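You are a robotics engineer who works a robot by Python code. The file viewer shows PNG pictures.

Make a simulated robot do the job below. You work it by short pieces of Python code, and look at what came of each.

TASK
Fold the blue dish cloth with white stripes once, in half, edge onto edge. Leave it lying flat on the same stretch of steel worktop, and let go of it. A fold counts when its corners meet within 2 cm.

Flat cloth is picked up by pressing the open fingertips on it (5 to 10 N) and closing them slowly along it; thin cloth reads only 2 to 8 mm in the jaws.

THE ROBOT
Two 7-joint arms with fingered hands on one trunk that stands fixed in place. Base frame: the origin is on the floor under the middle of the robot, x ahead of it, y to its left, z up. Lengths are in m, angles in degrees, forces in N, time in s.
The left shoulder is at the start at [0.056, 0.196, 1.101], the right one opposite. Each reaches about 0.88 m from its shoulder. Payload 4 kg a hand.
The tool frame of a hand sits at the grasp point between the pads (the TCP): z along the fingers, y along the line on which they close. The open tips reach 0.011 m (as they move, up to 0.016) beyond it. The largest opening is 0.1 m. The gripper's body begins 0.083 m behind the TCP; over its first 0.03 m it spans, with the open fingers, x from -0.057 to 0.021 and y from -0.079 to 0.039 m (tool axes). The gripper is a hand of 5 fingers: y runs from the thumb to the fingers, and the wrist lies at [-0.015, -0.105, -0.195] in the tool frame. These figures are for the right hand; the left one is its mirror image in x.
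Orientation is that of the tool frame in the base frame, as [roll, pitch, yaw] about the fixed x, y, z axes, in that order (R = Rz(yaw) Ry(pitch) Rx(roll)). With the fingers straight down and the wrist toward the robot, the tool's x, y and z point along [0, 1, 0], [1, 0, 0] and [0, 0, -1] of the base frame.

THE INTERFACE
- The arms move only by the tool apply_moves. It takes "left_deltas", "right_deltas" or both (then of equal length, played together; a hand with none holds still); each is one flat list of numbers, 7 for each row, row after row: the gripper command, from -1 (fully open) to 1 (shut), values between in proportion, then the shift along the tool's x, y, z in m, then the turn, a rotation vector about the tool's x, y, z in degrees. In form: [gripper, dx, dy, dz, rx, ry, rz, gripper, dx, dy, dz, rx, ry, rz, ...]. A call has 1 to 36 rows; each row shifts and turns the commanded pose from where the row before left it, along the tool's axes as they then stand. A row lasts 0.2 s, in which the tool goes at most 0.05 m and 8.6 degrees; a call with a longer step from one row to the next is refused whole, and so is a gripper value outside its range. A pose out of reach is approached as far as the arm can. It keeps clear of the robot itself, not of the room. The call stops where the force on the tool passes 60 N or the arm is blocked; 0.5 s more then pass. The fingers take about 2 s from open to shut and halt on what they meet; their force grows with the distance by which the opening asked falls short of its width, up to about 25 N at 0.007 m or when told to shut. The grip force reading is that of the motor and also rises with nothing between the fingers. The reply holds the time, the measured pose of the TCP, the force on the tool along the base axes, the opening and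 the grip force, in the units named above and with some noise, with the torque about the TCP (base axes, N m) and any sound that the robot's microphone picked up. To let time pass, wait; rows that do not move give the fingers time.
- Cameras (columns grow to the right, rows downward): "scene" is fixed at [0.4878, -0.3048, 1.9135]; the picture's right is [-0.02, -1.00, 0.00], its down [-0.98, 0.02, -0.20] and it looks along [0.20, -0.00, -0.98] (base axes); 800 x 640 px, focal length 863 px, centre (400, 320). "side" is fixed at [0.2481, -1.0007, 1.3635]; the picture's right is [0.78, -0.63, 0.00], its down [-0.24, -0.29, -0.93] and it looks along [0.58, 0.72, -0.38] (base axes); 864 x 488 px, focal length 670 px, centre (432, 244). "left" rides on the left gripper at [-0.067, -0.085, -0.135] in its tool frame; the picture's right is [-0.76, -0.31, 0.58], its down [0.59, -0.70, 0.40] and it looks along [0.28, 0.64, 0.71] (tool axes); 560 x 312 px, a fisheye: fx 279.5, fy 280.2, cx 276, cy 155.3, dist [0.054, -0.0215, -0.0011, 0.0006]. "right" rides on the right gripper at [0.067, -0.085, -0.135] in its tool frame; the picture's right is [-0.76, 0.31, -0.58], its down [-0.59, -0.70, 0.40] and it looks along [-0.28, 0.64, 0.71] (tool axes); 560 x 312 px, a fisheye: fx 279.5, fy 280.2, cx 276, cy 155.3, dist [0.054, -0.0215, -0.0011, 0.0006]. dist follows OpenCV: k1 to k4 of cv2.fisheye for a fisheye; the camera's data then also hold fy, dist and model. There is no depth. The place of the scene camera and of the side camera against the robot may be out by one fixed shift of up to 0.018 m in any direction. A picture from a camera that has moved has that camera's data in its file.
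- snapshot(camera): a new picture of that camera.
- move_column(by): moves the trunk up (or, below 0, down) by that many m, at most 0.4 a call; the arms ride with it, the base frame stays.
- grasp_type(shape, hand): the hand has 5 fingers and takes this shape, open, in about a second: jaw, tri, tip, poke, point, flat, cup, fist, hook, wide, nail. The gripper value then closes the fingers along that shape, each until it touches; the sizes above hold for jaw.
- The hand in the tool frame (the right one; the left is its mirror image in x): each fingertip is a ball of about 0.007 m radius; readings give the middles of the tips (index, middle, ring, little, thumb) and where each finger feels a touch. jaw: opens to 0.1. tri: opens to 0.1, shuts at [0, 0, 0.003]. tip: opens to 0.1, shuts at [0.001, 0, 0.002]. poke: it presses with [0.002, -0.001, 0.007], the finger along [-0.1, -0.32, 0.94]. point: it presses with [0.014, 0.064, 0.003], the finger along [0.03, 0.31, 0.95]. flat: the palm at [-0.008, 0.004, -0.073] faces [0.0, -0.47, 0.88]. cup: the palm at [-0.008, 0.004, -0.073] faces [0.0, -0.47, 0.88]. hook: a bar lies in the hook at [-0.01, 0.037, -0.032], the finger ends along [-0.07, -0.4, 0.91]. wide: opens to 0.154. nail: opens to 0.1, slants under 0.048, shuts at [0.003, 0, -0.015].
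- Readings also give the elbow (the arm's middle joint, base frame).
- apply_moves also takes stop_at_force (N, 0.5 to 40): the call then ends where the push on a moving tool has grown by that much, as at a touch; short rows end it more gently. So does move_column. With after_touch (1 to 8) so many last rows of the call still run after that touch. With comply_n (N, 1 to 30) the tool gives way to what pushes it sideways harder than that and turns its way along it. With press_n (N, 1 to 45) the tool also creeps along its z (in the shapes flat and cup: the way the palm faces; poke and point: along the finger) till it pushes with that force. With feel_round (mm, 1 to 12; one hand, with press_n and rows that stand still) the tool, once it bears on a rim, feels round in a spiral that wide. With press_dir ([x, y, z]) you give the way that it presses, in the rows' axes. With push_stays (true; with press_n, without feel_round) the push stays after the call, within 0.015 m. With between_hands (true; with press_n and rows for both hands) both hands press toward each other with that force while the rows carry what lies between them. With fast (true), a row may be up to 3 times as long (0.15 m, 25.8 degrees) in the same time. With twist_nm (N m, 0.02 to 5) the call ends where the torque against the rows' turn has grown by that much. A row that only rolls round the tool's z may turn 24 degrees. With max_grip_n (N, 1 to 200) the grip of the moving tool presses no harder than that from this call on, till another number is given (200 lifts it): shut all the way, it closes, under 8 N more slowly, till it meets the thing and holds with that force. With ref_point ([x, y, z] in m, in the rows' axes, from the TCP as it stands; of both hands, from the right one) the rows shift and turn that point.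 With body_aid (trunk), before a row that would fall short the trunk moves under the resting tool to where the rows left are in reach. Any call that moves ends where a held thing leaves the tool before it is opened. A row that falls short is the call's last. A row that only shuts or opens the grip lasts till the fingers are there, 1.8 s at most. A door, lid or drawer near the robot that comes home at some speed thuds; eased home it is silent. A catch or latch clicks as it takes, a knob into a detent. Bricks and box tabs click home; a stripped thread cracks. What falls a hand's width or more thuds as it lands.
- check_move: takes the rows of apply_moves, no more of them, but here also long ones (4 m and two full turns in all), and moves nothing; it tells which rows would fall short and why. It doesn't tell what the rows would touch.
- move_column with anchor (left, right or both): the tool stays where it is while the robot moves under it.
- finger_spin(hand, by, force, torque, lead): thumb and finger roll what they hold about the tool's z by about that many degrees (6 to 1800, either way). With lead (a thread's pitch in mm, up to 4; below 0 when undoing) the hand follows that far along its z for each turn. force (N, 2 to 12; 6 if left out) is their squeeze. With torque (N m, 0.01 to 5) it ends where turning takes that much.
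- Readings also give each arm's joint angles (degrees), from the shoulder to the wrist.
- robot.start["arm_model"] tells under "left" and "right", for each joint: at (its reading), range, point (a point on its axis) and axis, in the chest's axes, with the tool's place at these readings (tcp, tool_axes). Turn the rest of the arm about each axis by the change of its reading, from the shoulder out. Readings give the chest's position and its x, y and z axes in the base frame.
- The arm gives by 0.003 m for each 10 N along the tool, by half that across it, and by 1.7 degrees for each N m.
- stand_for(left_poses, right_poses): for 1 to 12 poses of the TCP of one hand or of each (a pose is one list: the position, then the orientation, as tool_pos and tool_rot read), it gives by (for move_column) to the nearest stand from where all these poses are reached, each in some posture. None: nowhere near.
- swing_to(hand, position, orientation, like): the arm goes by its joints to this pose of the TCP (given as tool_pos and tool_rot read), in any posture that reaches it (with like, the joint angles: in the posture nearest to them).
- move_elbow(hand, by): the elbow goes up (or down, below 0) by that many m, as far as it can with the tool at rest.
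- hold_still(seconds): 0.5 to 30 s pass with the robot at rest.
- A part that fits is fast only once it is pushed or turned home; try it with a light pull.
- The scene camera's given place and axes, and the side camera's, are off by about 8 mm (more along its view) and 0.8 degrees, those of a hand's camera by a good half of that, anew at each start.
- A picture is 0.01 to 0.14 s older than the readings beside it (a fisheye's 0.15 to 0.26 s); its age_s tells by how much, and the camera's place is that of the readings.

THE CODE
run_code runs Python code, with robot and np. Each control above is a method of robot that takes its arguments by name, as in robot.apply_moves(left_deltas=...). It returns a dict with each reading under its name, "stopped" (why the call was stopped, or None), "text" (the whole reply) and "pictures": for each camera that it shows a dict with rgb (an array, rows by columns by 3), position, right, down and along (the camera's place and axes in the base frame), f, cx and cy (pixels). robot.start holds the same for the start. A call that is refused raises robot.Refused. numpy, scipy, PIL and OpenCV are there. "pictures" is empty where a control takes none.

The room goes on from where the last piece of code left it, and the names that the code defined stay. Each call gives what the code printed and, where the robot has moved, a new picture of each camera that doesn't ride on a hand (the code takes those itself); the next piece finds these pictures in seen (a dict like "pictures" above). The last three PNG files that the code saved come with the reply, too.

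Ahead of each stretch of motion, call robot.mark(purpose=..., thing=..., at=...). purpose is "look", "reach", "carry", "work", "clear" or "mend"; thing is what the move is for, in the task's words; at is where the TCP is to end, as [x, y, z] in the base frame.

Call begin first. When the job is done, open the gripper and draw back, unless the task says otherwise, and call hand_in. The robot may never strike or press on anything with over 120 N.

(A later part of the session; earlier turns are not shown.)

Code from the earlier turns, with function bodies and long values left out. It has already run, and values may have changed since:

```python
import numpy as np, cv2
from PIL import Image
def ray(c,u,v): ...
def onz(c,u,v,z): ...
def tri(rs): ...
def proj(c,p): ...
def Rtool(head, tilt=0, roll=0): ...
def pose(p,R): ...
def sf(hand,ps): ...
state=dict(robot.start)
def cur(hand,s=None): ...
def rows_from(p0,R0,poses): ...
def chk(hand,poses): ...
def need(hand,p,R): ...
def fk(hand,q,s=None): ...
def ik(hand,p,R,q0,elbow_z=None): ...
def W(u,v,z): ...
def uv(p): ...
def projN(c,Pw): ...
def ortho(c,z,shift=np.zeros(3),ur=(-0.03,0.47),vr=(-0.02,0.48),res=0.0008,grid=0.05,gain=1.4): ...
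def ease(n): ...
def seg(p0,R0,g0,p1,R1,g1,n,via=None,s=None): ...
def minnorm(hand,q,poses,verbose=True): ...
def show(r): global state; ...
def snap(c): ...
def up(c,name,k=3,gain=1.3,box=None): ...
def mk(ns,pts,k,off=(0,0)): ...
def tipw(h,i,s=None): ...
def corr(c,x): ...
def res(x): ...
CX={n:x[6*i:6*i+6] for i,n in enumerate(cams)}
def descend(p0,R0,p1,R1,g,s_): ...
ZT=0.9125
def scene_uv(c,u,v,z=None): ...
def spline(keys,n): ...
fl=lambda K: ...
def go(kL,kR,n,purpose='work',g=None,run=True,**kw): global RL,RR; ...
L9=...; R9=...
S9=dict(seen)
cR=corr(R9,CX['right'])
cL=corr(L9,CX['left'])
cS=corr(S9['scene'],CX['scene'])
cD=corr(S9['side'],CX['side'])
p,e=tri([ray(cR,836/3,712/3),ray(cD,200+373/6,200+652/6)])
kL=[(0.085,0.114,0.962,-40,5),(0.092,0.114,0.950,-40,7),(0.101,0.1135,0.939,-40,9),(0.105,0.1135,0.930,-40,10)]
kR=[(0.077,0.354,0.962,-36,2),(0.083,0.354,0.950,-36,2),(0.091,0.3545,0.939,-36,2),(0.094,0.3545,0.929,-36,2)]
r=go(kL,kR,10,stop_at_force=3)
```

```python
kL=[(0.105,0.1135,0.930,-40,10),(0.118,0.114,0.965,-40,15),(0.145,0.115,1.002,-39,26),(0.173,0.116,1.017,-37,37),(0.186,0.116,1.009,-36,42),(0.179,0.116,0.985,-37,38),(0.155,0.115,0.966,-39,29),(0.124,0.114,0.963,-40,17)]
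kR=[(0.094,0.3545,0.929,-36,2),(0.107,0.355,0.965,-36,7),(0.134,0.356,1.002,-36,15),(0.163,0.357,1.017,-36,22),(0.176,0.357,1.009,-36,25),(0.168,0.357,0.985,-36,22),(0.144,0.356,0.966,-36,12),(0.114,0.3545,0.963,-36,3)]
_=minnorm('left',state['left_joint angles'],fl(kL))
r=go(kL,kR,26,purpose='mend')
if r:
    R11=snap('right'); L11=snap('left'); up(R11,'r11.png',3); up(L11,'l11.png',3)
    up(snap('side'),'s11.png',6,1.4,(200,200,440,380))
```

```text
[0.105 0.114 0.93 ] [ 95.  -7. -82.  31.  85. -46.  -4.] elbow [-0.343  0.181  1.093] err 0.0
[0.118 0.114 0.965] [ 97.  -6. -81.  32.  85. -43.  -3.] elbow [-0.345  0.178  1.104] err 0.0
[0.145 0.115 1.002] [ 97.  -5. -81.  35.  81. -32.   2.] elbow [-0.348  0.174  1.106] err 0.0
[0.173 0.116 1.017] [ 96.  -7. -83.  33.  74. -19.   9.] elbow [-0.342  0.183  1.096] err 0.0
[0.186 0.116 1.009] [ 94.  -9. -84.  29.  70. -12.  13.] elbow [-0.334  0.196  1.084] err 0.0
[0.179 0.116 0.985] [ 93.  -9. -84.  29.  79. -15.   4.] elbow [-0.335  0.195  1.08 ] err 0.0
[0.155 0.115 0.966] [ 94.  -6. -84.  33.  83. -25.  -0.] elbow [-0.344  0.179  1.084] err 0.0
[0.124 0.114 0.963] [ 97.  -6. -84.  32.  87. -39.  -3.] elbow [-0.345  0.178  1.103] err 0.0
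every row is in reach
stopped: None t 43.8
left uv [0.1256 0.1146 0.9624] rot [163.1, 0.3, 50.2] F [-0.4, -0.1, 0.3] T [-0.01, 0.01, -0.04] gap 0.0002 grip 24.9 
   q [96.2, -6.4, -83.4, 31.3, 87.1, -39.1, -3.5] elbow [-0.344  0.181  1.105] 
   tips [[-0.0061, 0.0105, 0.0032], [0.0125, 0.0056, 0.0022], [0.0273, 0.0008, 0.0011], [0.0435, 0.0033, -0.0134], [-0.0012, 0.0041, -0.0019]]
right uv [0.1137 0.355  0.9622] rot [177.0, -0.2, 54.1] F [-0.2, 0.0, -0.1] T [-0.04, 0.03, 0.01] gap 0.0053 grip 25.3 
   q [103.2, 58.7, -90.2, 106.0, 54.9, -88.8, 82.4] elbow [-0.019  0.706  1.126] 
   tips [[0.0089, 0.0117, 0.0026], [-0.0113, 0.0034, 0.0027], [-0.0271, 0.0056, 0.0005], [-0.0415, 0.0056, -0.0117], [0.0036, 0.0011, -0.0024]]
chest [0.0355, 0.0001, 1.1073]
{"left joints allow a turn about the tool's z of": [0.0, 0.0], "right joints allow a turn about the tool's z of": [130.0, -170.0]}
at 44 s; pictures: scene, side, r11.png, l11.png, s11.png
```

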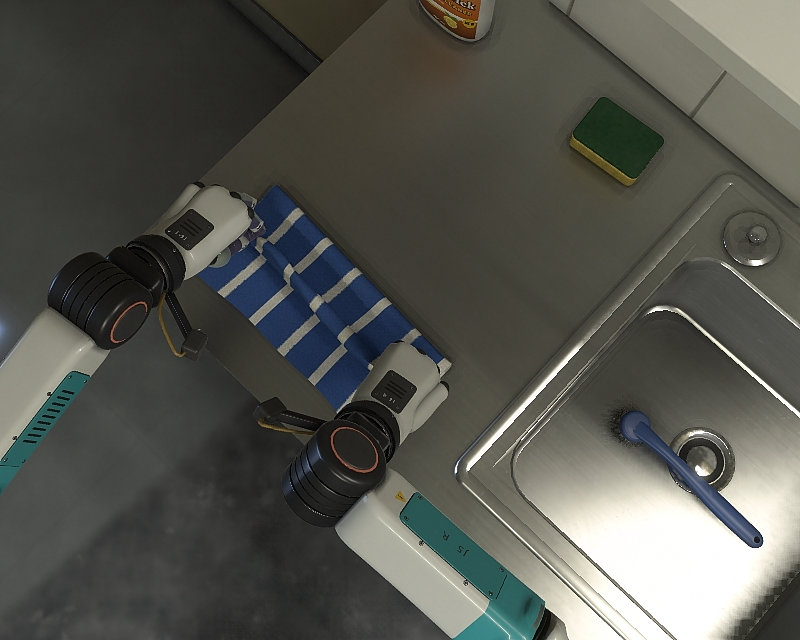

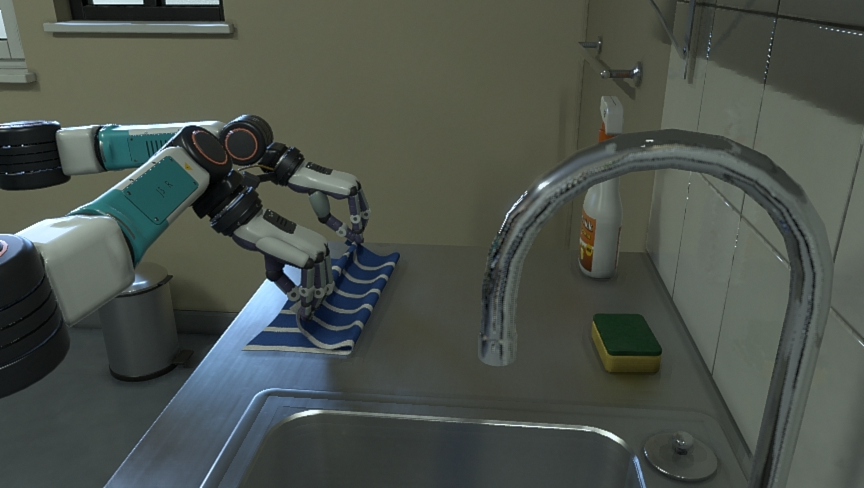

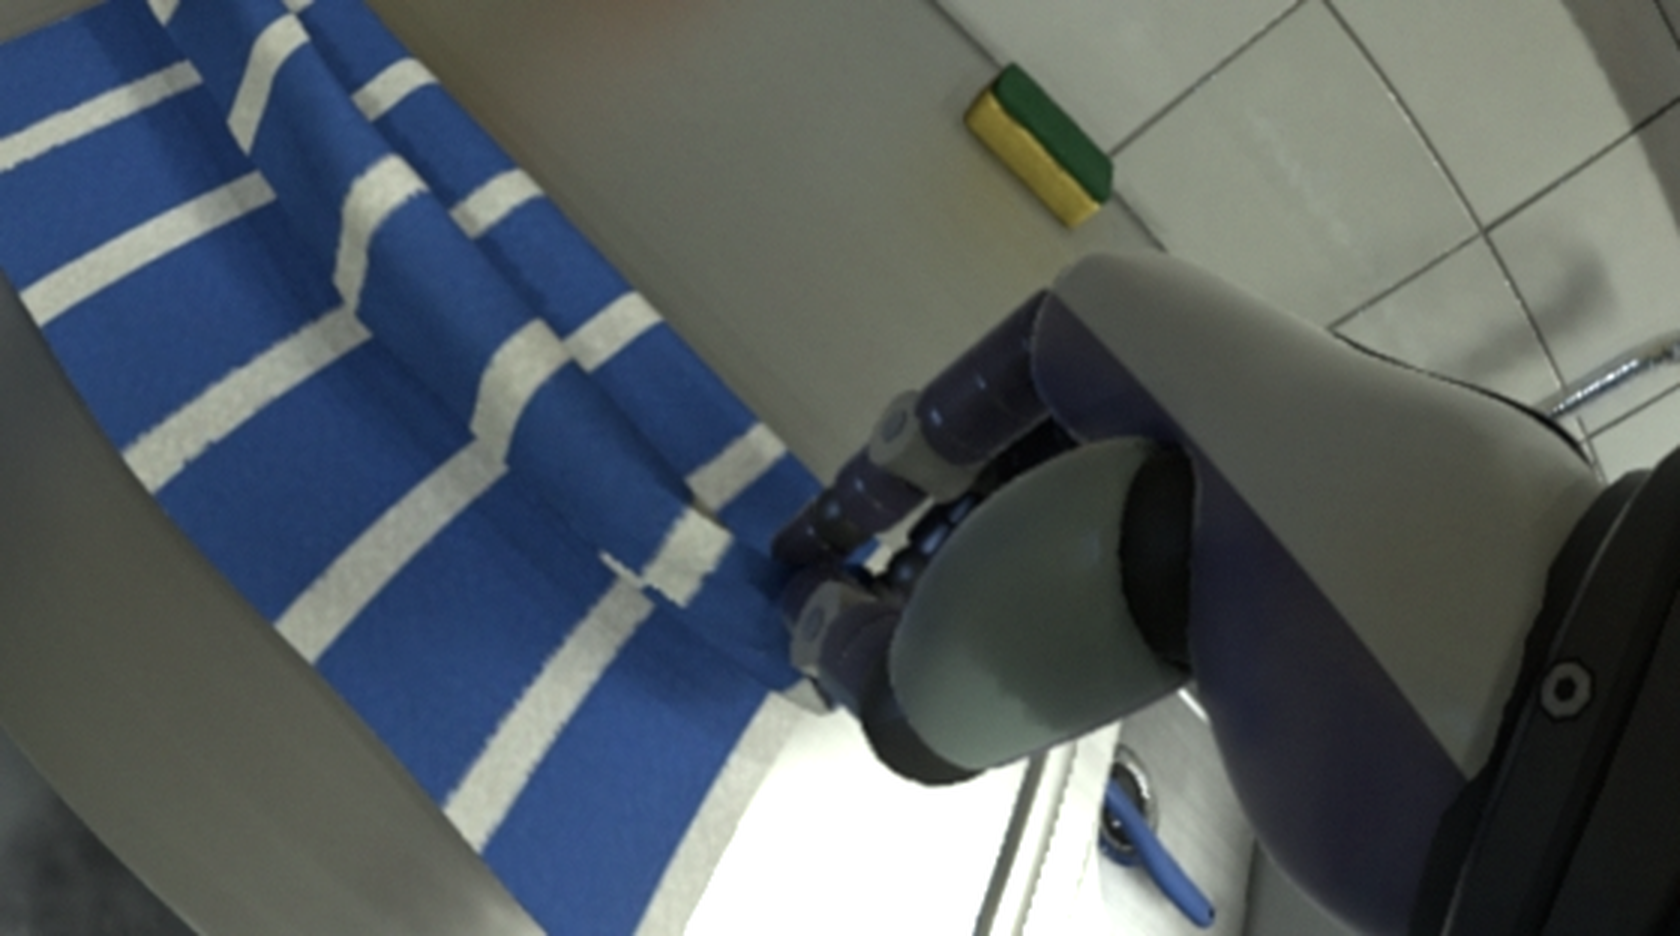

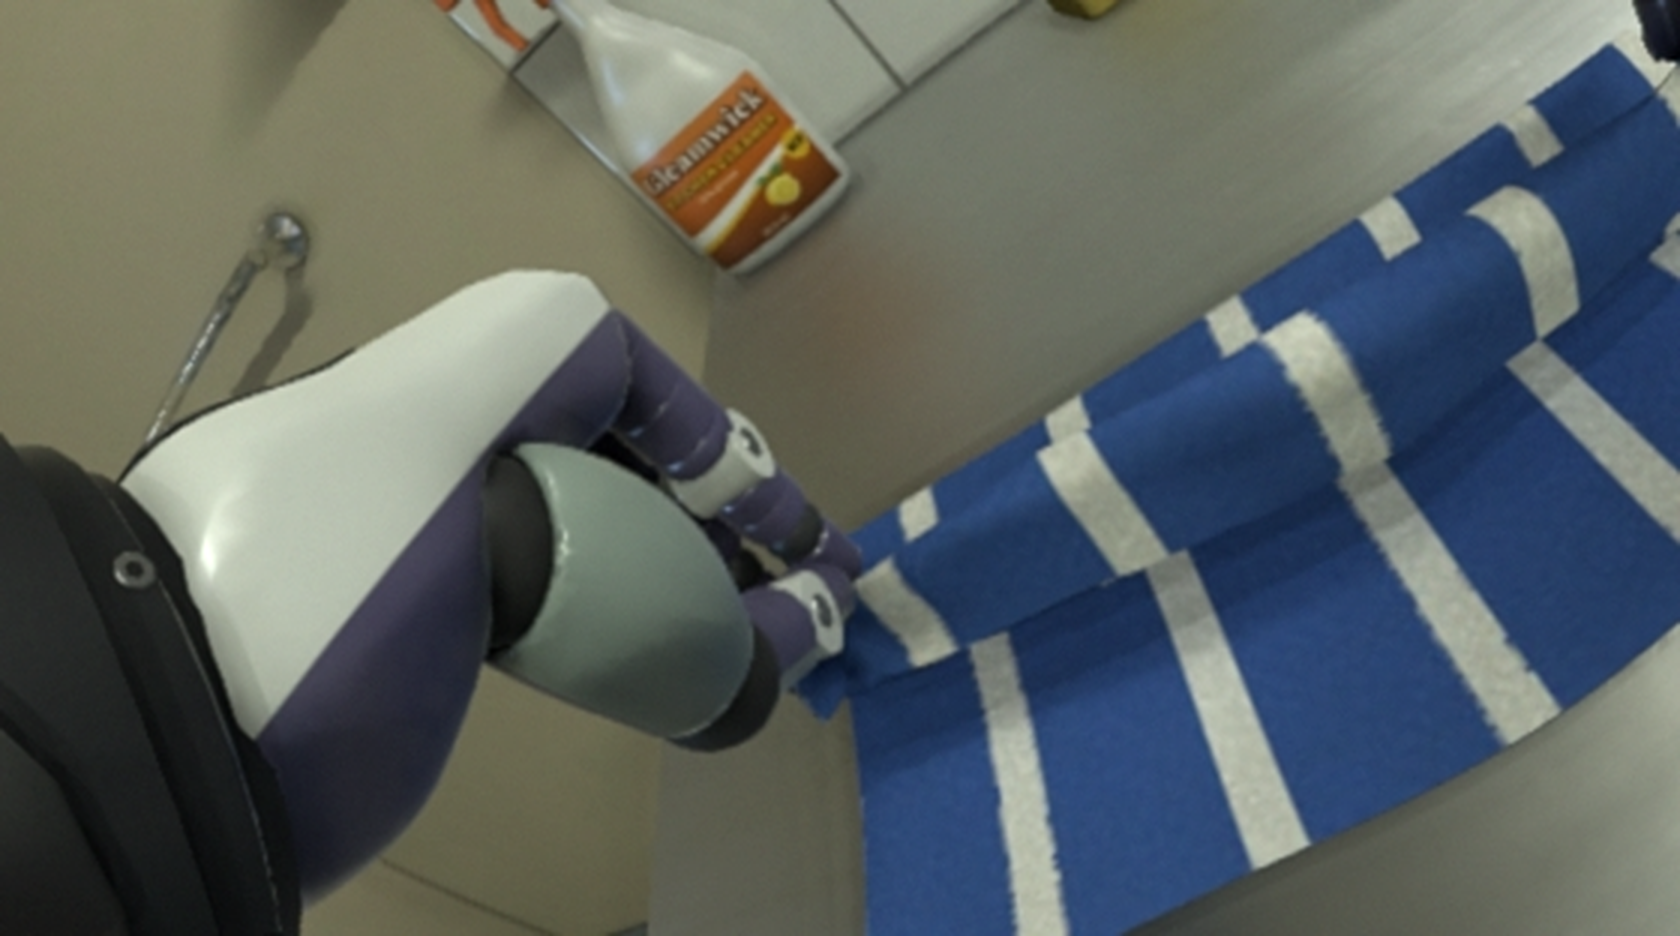

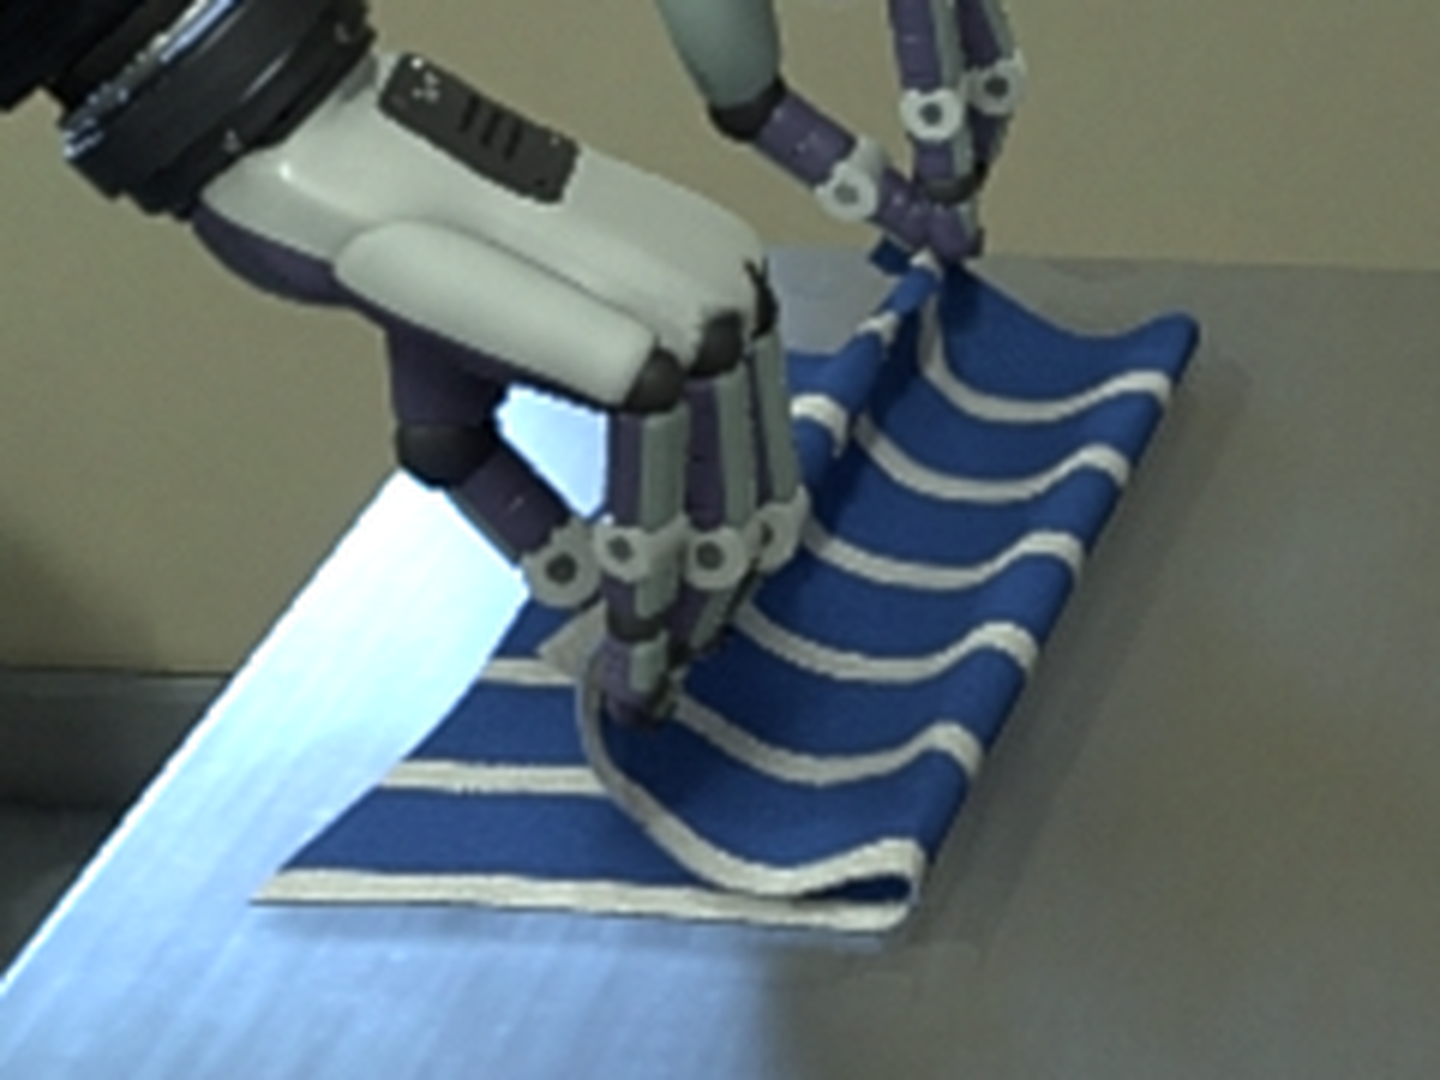

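```python
S11=dict(seen)
cR=corr(R11,CX['right']); cL=corr(L11,CX['left']); cS=corr(S11['scene'],CX['scene']); cD=corr(S11['side'],CX['side'])
print('fold side',uv(onz(cD,200+1198/6,200+335/6,0.921)).round(4),uv(onz(cD,200+924/6,200+872/6,0.921)).round(4))
print('C',uv(onz(cD,200+250/6,200+902/6,ZT)).round(4))
for n,a,b in [('n2a',(228,122),(1117,578)),('n2b',(249,154),(1168,557)),('n3a',(334,277),(1343,475)),('n3b',(352,312),(1391,457)),('n4a',(471,430),(1537,338)),('n4b',(506,466),(1579,311))]:
    p,e=tri([ray(cR,a[0]/3,a[1]/3),ray(cL,b[0]/3,b[1]/3)]); print(n,uv(p).round(4),np.round(e,4))
Image.fromarray(ortho(cS,0.92,ur=(-0.02,0.26),vr=(0.03,0.46),res=0.0003,grid=0.02)).save('o11.png')
up(R11,'r11c.png',8,1.8,(170,130,330,260))
```

```text
fold side [0.1955 0.084  0.921 ] [0.1783 0.3746 0.921 ]
C [0.036  0.3859 0.9125]
n2a [0.1212 0.1689 0.9257] [0.0001 0.0001]
n2b [0.12   0.1806 0.9246] [0.0002 0.0002]
n3a [0.1168 0.2217 0.9204] [0.0001 0.0001]
n3b [0.1137 0.2321 0.9205] [0.0001 0.0001]
n4a [0.1128 0.2734 0.9241] [0.0007 0.0007]
n4b [0.1118 0.2851 0.9246] [0.0003 0.0003]
at 44 s; pictures: o11.png, r11c.png
```

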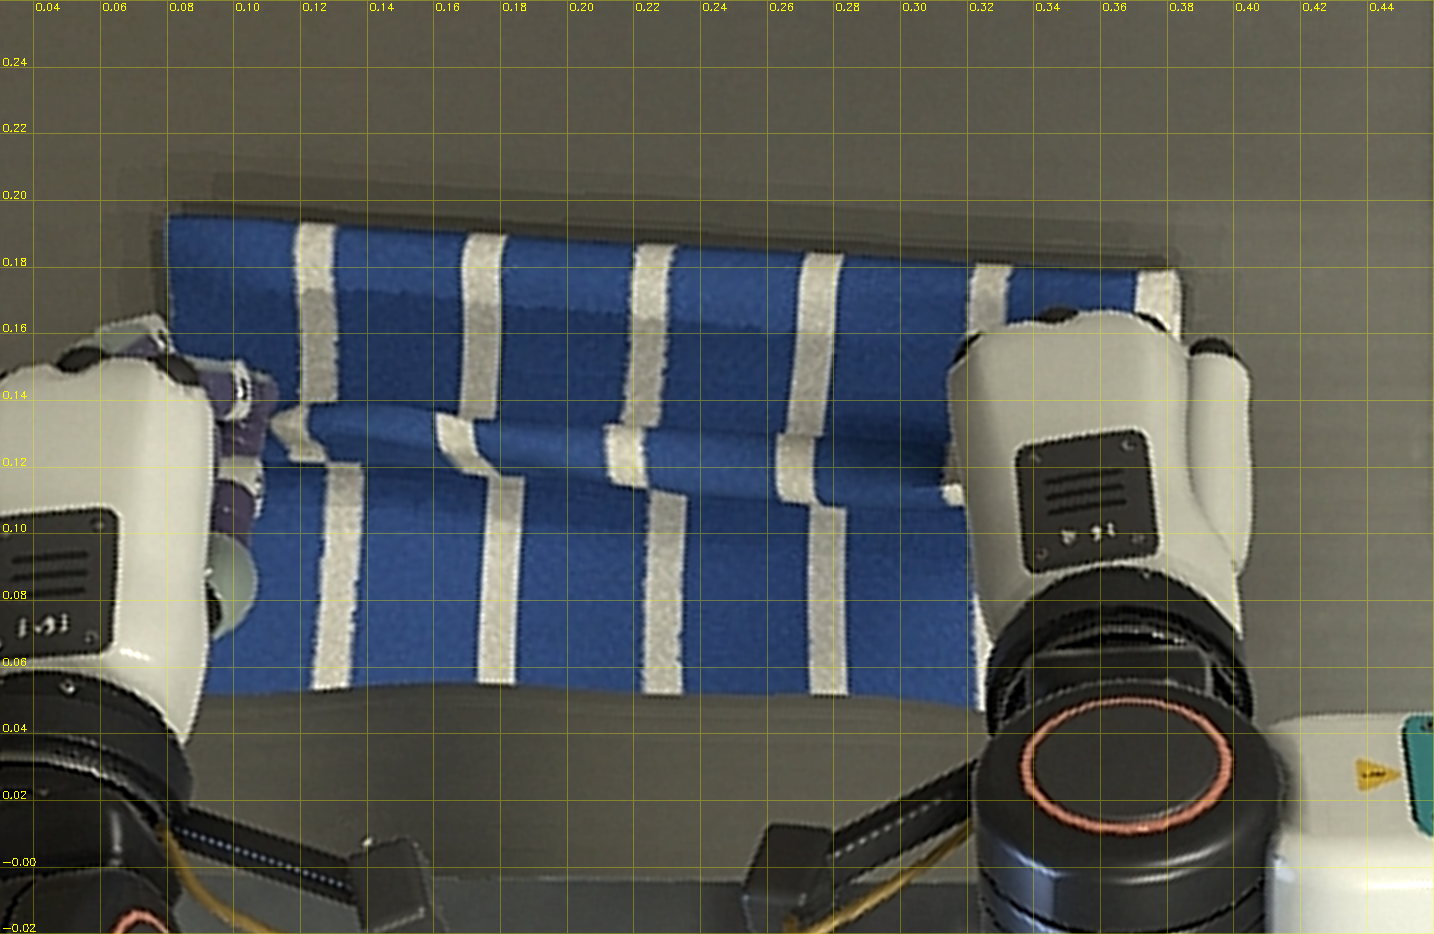

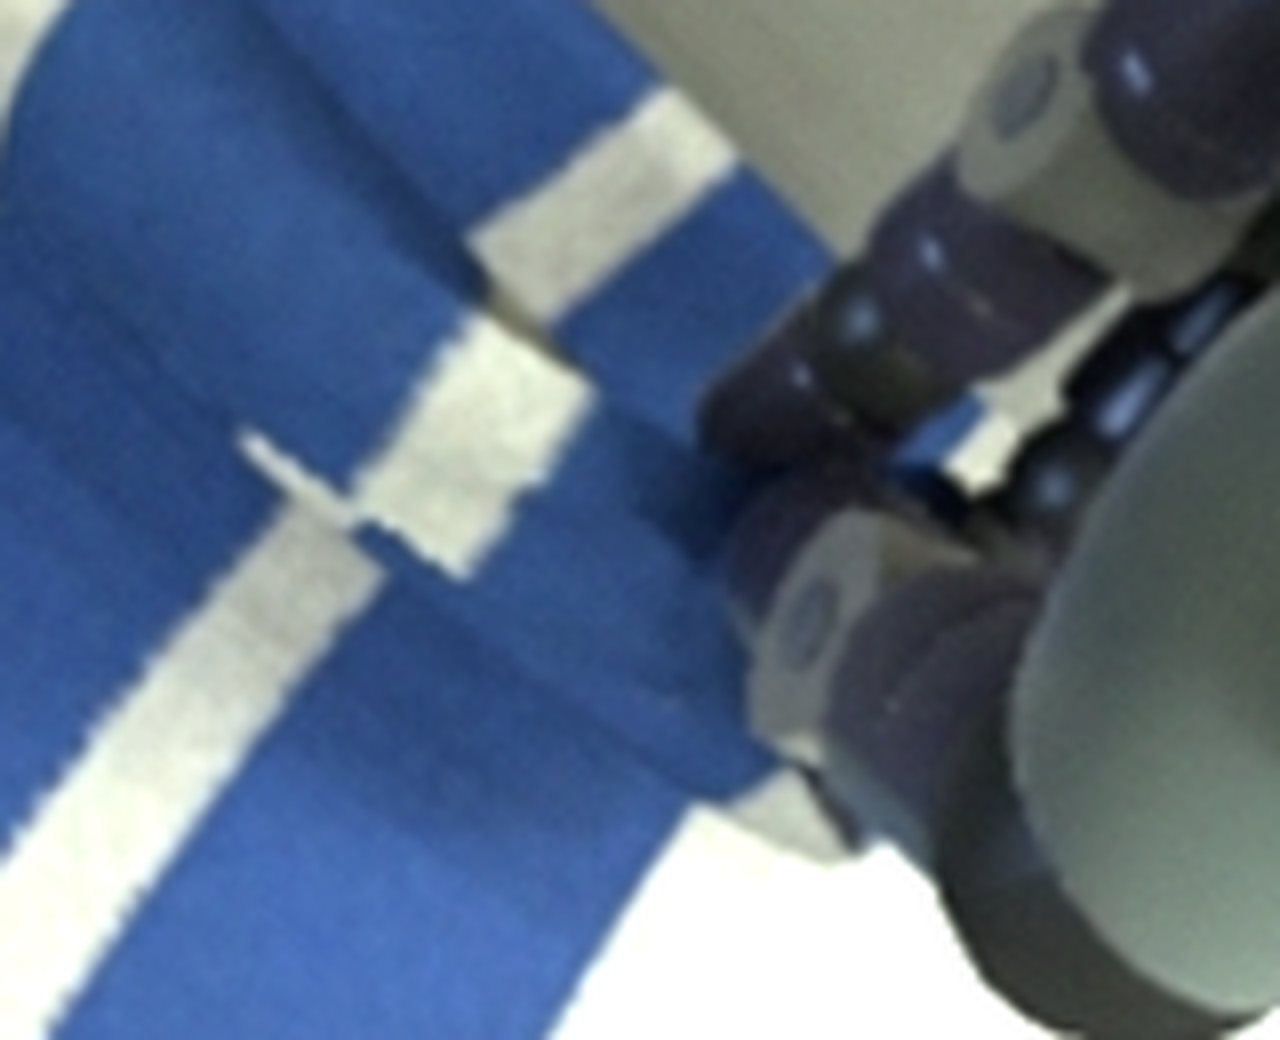

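```python
kL=[(0.124,0.114,0.963,-40,17),(0.130,0.114,0.951,-40,18.5),(0.138,0.114,0.940,-40,20.5),(0.139,0.114,0.932,-40,20.5),(0.130,0.114,0.9295,-40,18),(0.113,0.114,0.929,-40,12.5)]
kR=[(0.114,0.3545,0.963,-36,3),(0.120,0.3545,0.951,-36,3),(0.127,0.3545,0.940,-36,3),(0.128,0.3545,0.932,-36,3),(0.118,0.3545,0.929,-36,2.5),(0.100,0.3545,0.9285,-36,2)]
_=minnorm('left',state['left_joint angles'],fl(kL))
r=go(kL,kR,18,stop_at_force=4)
if r:
    R12=snap('right'); L12=snap('left'); up(R12,'r12.png',3); up(L12,'l12.png',3)
    up(snap('side'),'s12.png',6,1.4,(200,200,440,380))
```

```text
[0.124 0.114 0.963] [ 96.  -7. -83.  31.  87. -39.  -4.] elbow [-0.344  0.183  1.105] err 0.0
[0.13  0.114 0.951] [ 95.  -8. -83.  29.  87. -36.  -6.] elbow [-0.341  0.187  1.097] err 0.0
[0.138 0.114 0.94 ] [ 93.  -9. -82.  26.  88. -33.  -9.] elbow [-0.336  0.196  1.088] err 0.0
[0.139 0.114 0.932] [ 92. -10. -81.  24.  89. -33. -11.] elbow [-0.334  0.2    1.084] err 0.0
[0.13  0.114 0.93 ] [ 93.  -8. -83.  27.  88. -35.  -8.] elbow [-0.339  0.192  1.086] err 0.0
[0.113 0.114 0.929] [ 94.  -8. -84.  29.  88. -42.  -6.] elbow [-0.341  0.187  1.095] err 0.0
every row is in reach
stopped: None t 48.1
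left uv [0.1135 0.1118 0.9266] rot [167.3, 0.1, 50.1] F [-0.7, 0.0, 1.4] T [-0.03, 0.01, 0.0] gap 0.0002 grip 25.2 
   q [95.7, -6.6, -87.5, 30.6, 90.2, -40.7, -4.2] elbow [-0.34   0.183  1.095] 
   tips [[-0.0061, 0.0105, 0.0032], [0.0125, 0.0056, 0.0022], [0.0273, 0.0008, 0.0011], [0.0435, 0.0033, -0.0134], [-0.0012, 0.0041, -0.0019]]
right uv [0.1    0.3549 0.9275] rot [178.1, 0.0, 54.0] F [0.4, 0.8, 0.6] T [-0.06, -0.01, 0.01] gap 0.0053 grip 24.6 
   q [101.6, 59.0, -92.9, 108.2, 53.8, -87.2, 86.1] elbow [-0.013  0.702  1.116] 
   tips [[0.0089, 0.0117, 0.0026], [-0.0113, 0.0034, 0.0027], [-0.0271, 0.0056, 0.0005], [-0.0415, 0.0056, -0.0117], [0.0036, 0.0011, -0.0024]]
chest [0.0373, 0.0001, 1.1039]
{"left joints allow a turn about the tool's z of": [0.0, -50.0], "right joints allow a turn about the tool's z of": [120.0, -220.0]}
at 48 s; pictures: scene, side, r12.png, l12.png, s12.png
```

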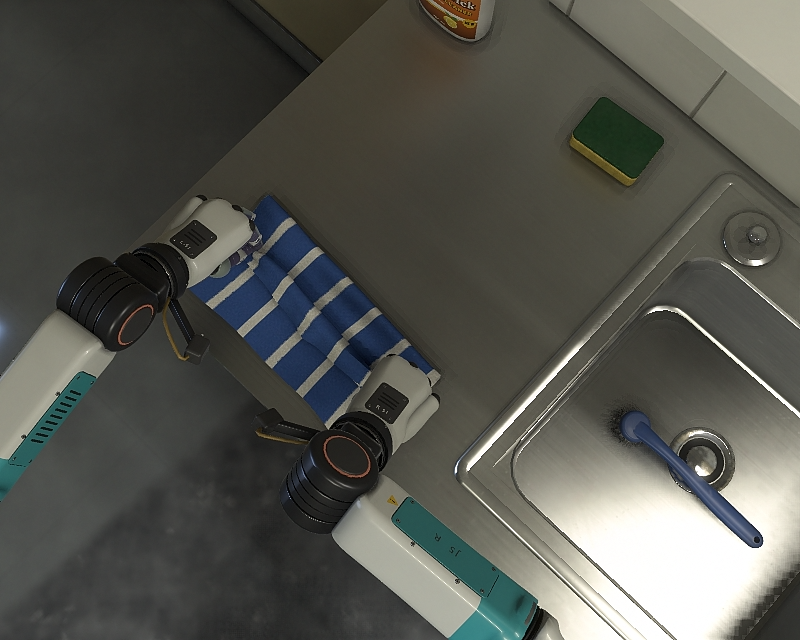

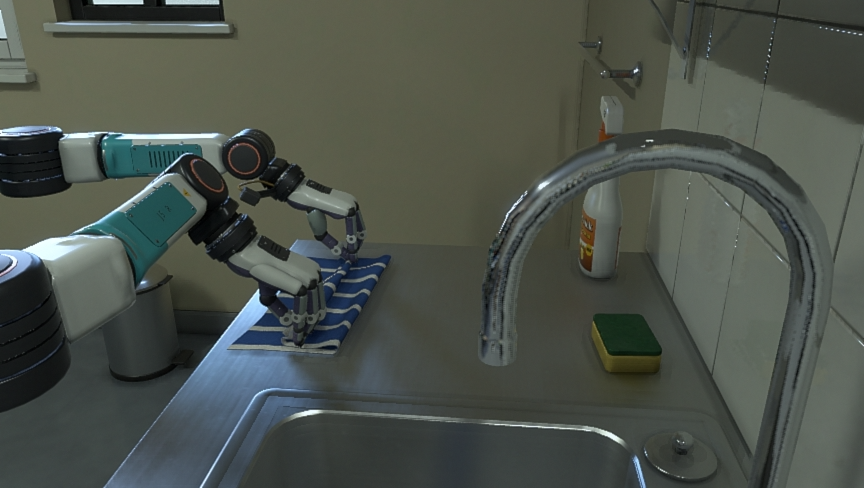

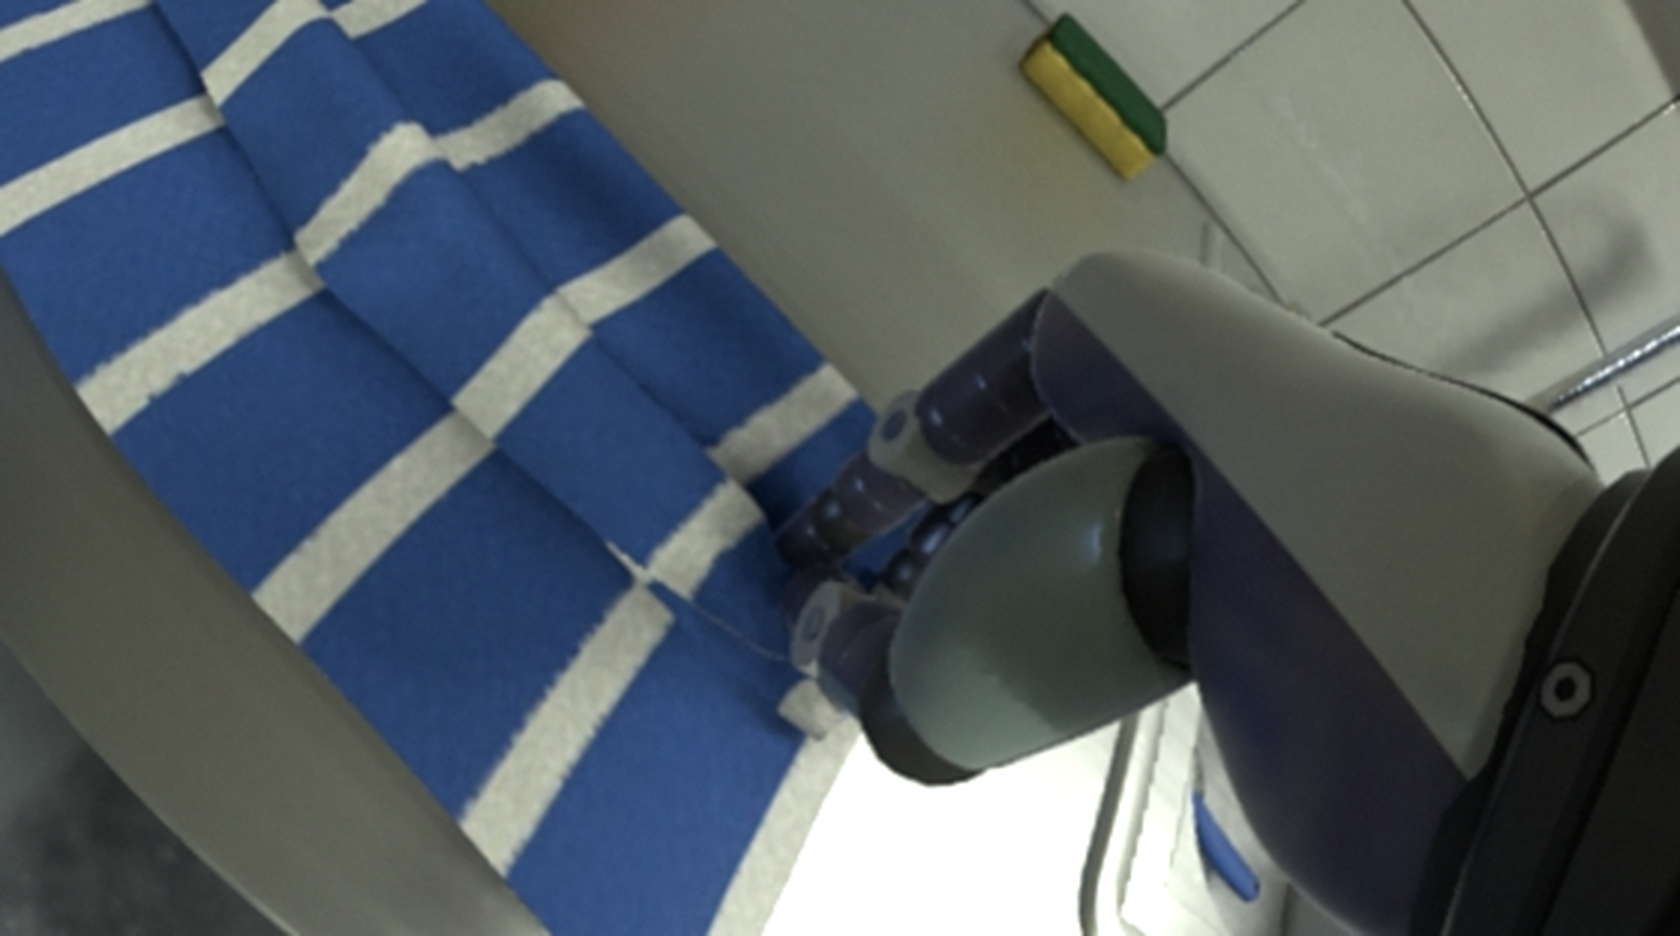

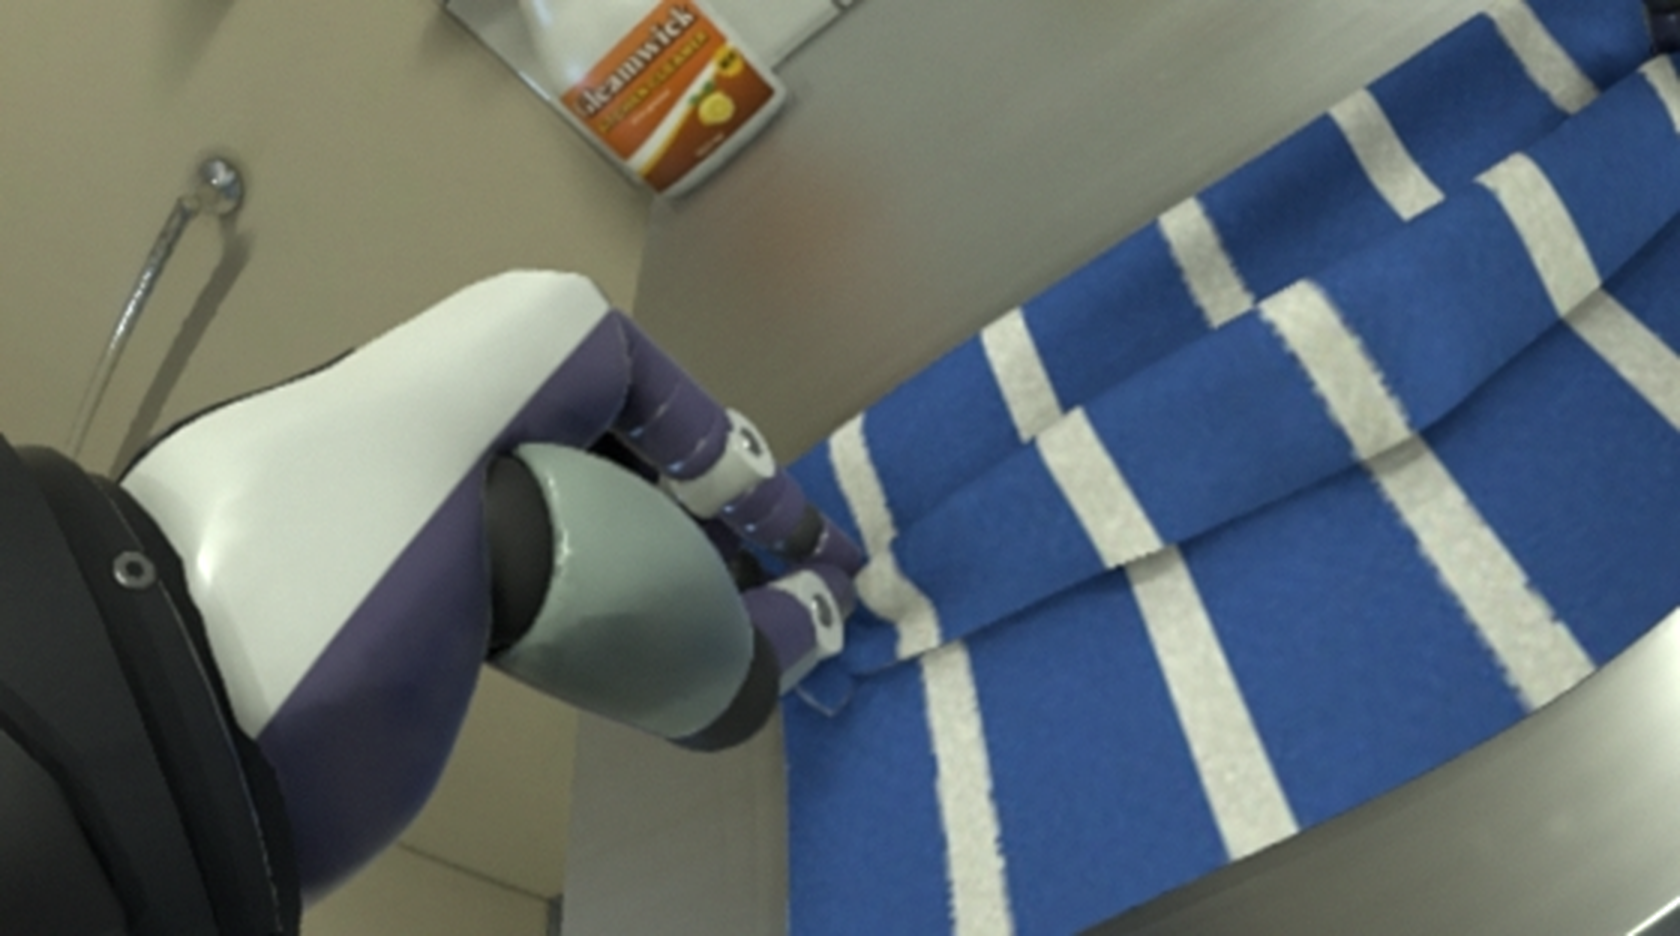

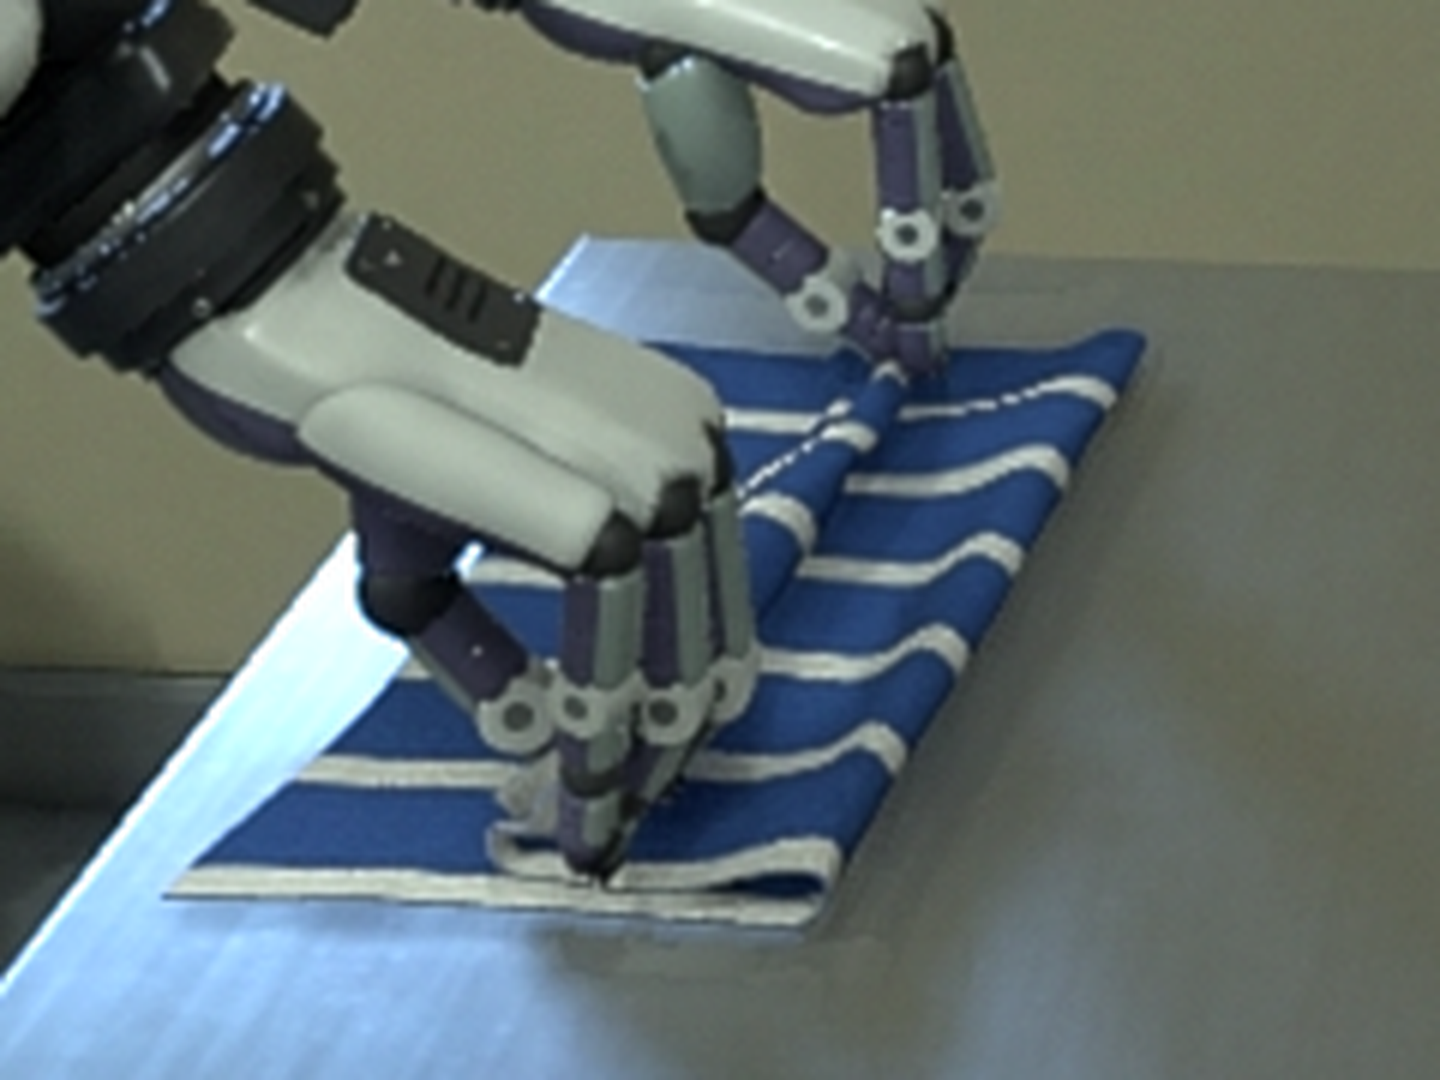

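```python
S12=dict(seen)
cR=corr(R12,CX['right']); cL=corr(L12,CX['left']); cS=corr(S12['scene'],CX['scene']); cD=corr(S12['side'],CX['side'])
print('fold side',uv(onz(cD,200+1146/6,200+345/6,0.921)).round(4),uv(onz(cD,200+842/6,200+868/6,0.921)).round(4))
print('C',uv(onz(cD,200+162/6,200+897/6,ZT)).round(4))
for n,a,b in [('n2a',(201,76),(1110,570)),('n2b',(219,108),(1165,545)),('n3a',(295,240),(1362,460)),('n3b',(314,267),(1414,435)),('n4a',(452,404),(1563,318)),('n4b',(492,440),(1601,286))]:
    p,e=tri([ray(cR,a[0]/3,a[1]/3),ray(cL,b[0]/3,b[1]/3)]); print(n,uv(p).round(4),np.round(e,4))
Image.fromarray(ortho(cS,0.917,ur=(-0.02,0.26),vr=(0.03,0.46),res=0.0003,grid=0.02)).save('o12.png')
for h in ['left','right']: print(h,[uv(tipw(h,i)).round(4) for i in range(5)])
```

```text
fold side [0.1823 0.0923 0.921 ] [0.1608 0.3746 0.921 ]
C [0.0168 0.3856 0.9125]
n2a [0.097  0.1702 0.9121] [0.0007 0.0007]
n2b [0.095  0.1817 0.9122] [0.0009 0.0009]
n3a [0.0889 0.2209 0.9097] [0.001 0.001]
n3b [0.0855 0.2306 0.9127] [0.0006 0.0006]
n4a [0.0892 0.2703 0.9086] [0.0009 0.0009]
n4b [0.0894 0.2814 0.909 ] [0.0007 0.0007]
left [array([0.1249, 0.117 , 0.9258]), array([0.1184, 0.0989, 0.9257]), array([0.1123, 0.0845, 0.9257]), array([0.1102, 0.0684, 0.9403]), array([0.1172, 0.1127, 0.9294])]
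right [array([0.1103, 0.3443, 0.9253]), array([0.1051, 0.3655, 0.9249]), array([0.1096, 0.3808, 0.9272]), array([0.1113, 0.3951, 0.9394]), array([0.1004, 0.3512, 0.9299])]
at 48 s; pictures: o12.png
```

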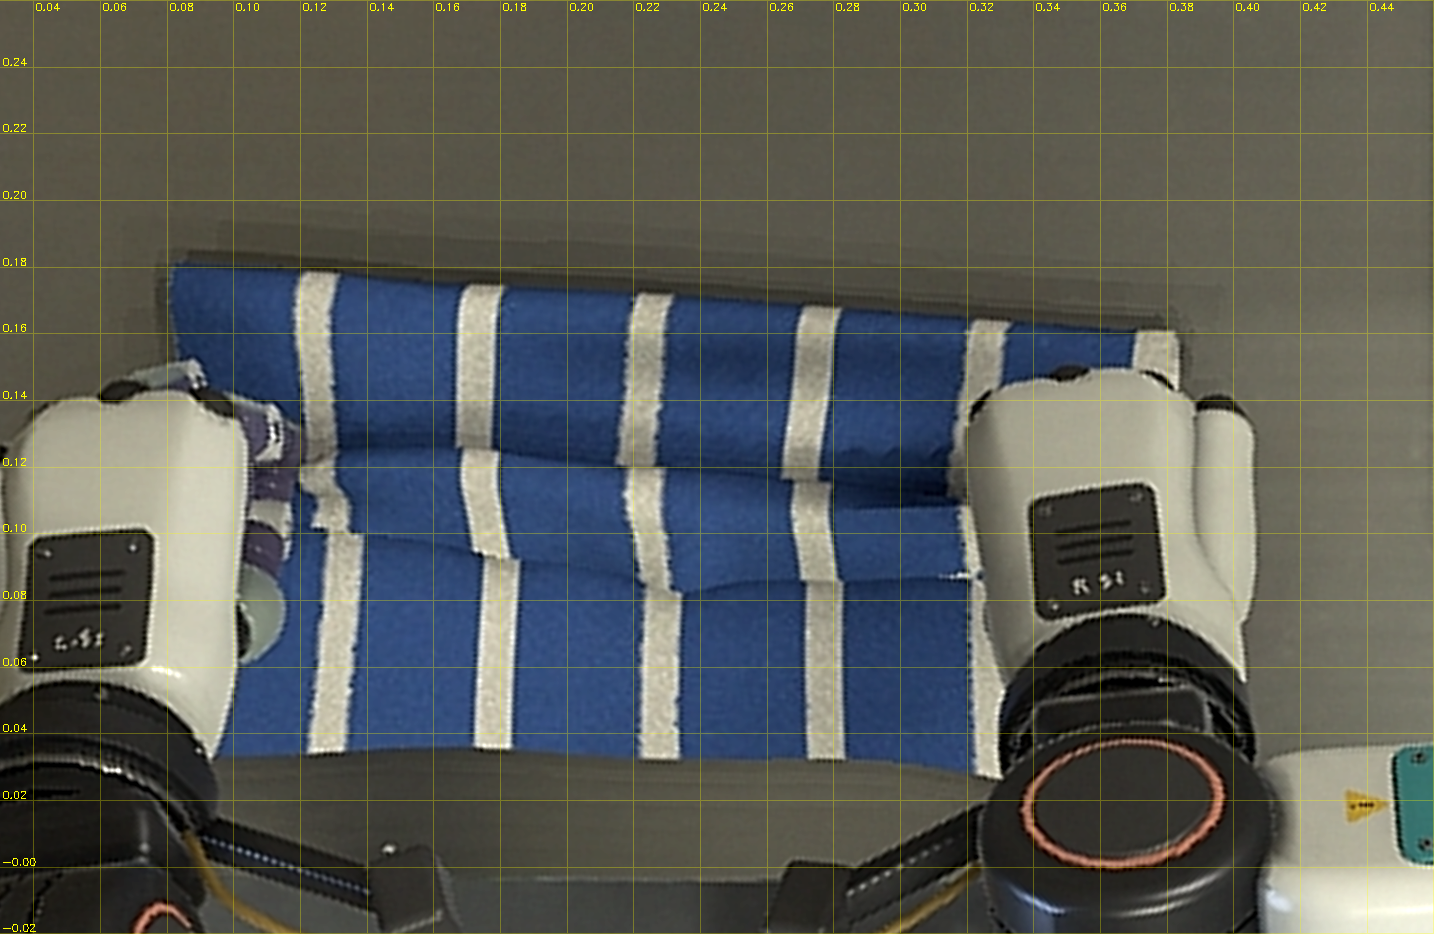

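```python
kL=[(0.113,0.114,0.929,-40,12.5),(0.112,0.114,0.9365,-40,12),(0.104,0.114,0.938,-40,10),(0.089,0.114,0.937,-40,5)]
kR=[(0.100,0.3545,0.9285,-36,2),(0.099,0.3545,0.9355,-36,2),(0.091,0.3545,0.937,-36,2),(0.076,0.3545,0.936,-36,1.5)]
r=go(kL,kR,9)
if r:
    R13=snap('right'); L13=snap('left'); up(R13,'r13.png',3); up(L13,'l13.png',3)
    up(snap('side'),'s13.png',6,1.4,(200,200,440,380))
```

```text
every row is in reach
stopped: None t 50.3
left uv [0.0898 0.1151 0.9338] rot [175.3, 0.0, 50.1] F [-0.3, 0.0, 0.1] T [-0.02, 0.01, 0.01] gap 0.0002 grip 25.6 
   q [98.3, -6.8, -87.5, 30.1, 91.1, -50.7, -3.8] elbow [-0.343  0.18   1.11 ] 
   tips [[-0.0061, 0.0105, 0.0032], [0.0125, 0.0056, 0.0022], [0.0273, 0.0008, 0.0011], [0.0435, 0.0033, -0.0134], [-0.0012, 0.0041, -0.0019]]
right uv [0.0756 0.3541 0.9331] rot [178.1, 0.0, 54.0] F [-0.3, -0.6, 0.3] T [0.03, -0.03, -0.02] gap 0.0053 grip 24.8 
   q [103.8, 58.8, -94.0, 112.7, 55.0, -90.1, 89.6] elbow [-0.021  0.703  1.122] 
   tips [[0.0089, 0.0117, 0.0026], [-0.0113, 0.0034, 0.0027], [-0.0271, 0.0056, 0.0005], [-0.0415, 0.0056, -0.0117], [0.0036, 0.0011, -0.0024]]
chest [0.0375, 0.0001, 1.1022]
{"left joints allow a turn about the tool's z of": [0.0, -50.0], "right joints allow a turn about the tool's z of": [110.0, -230.0]}
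at 50 s; pictures: scene, side, r13.png, l13.png, s13.png
```

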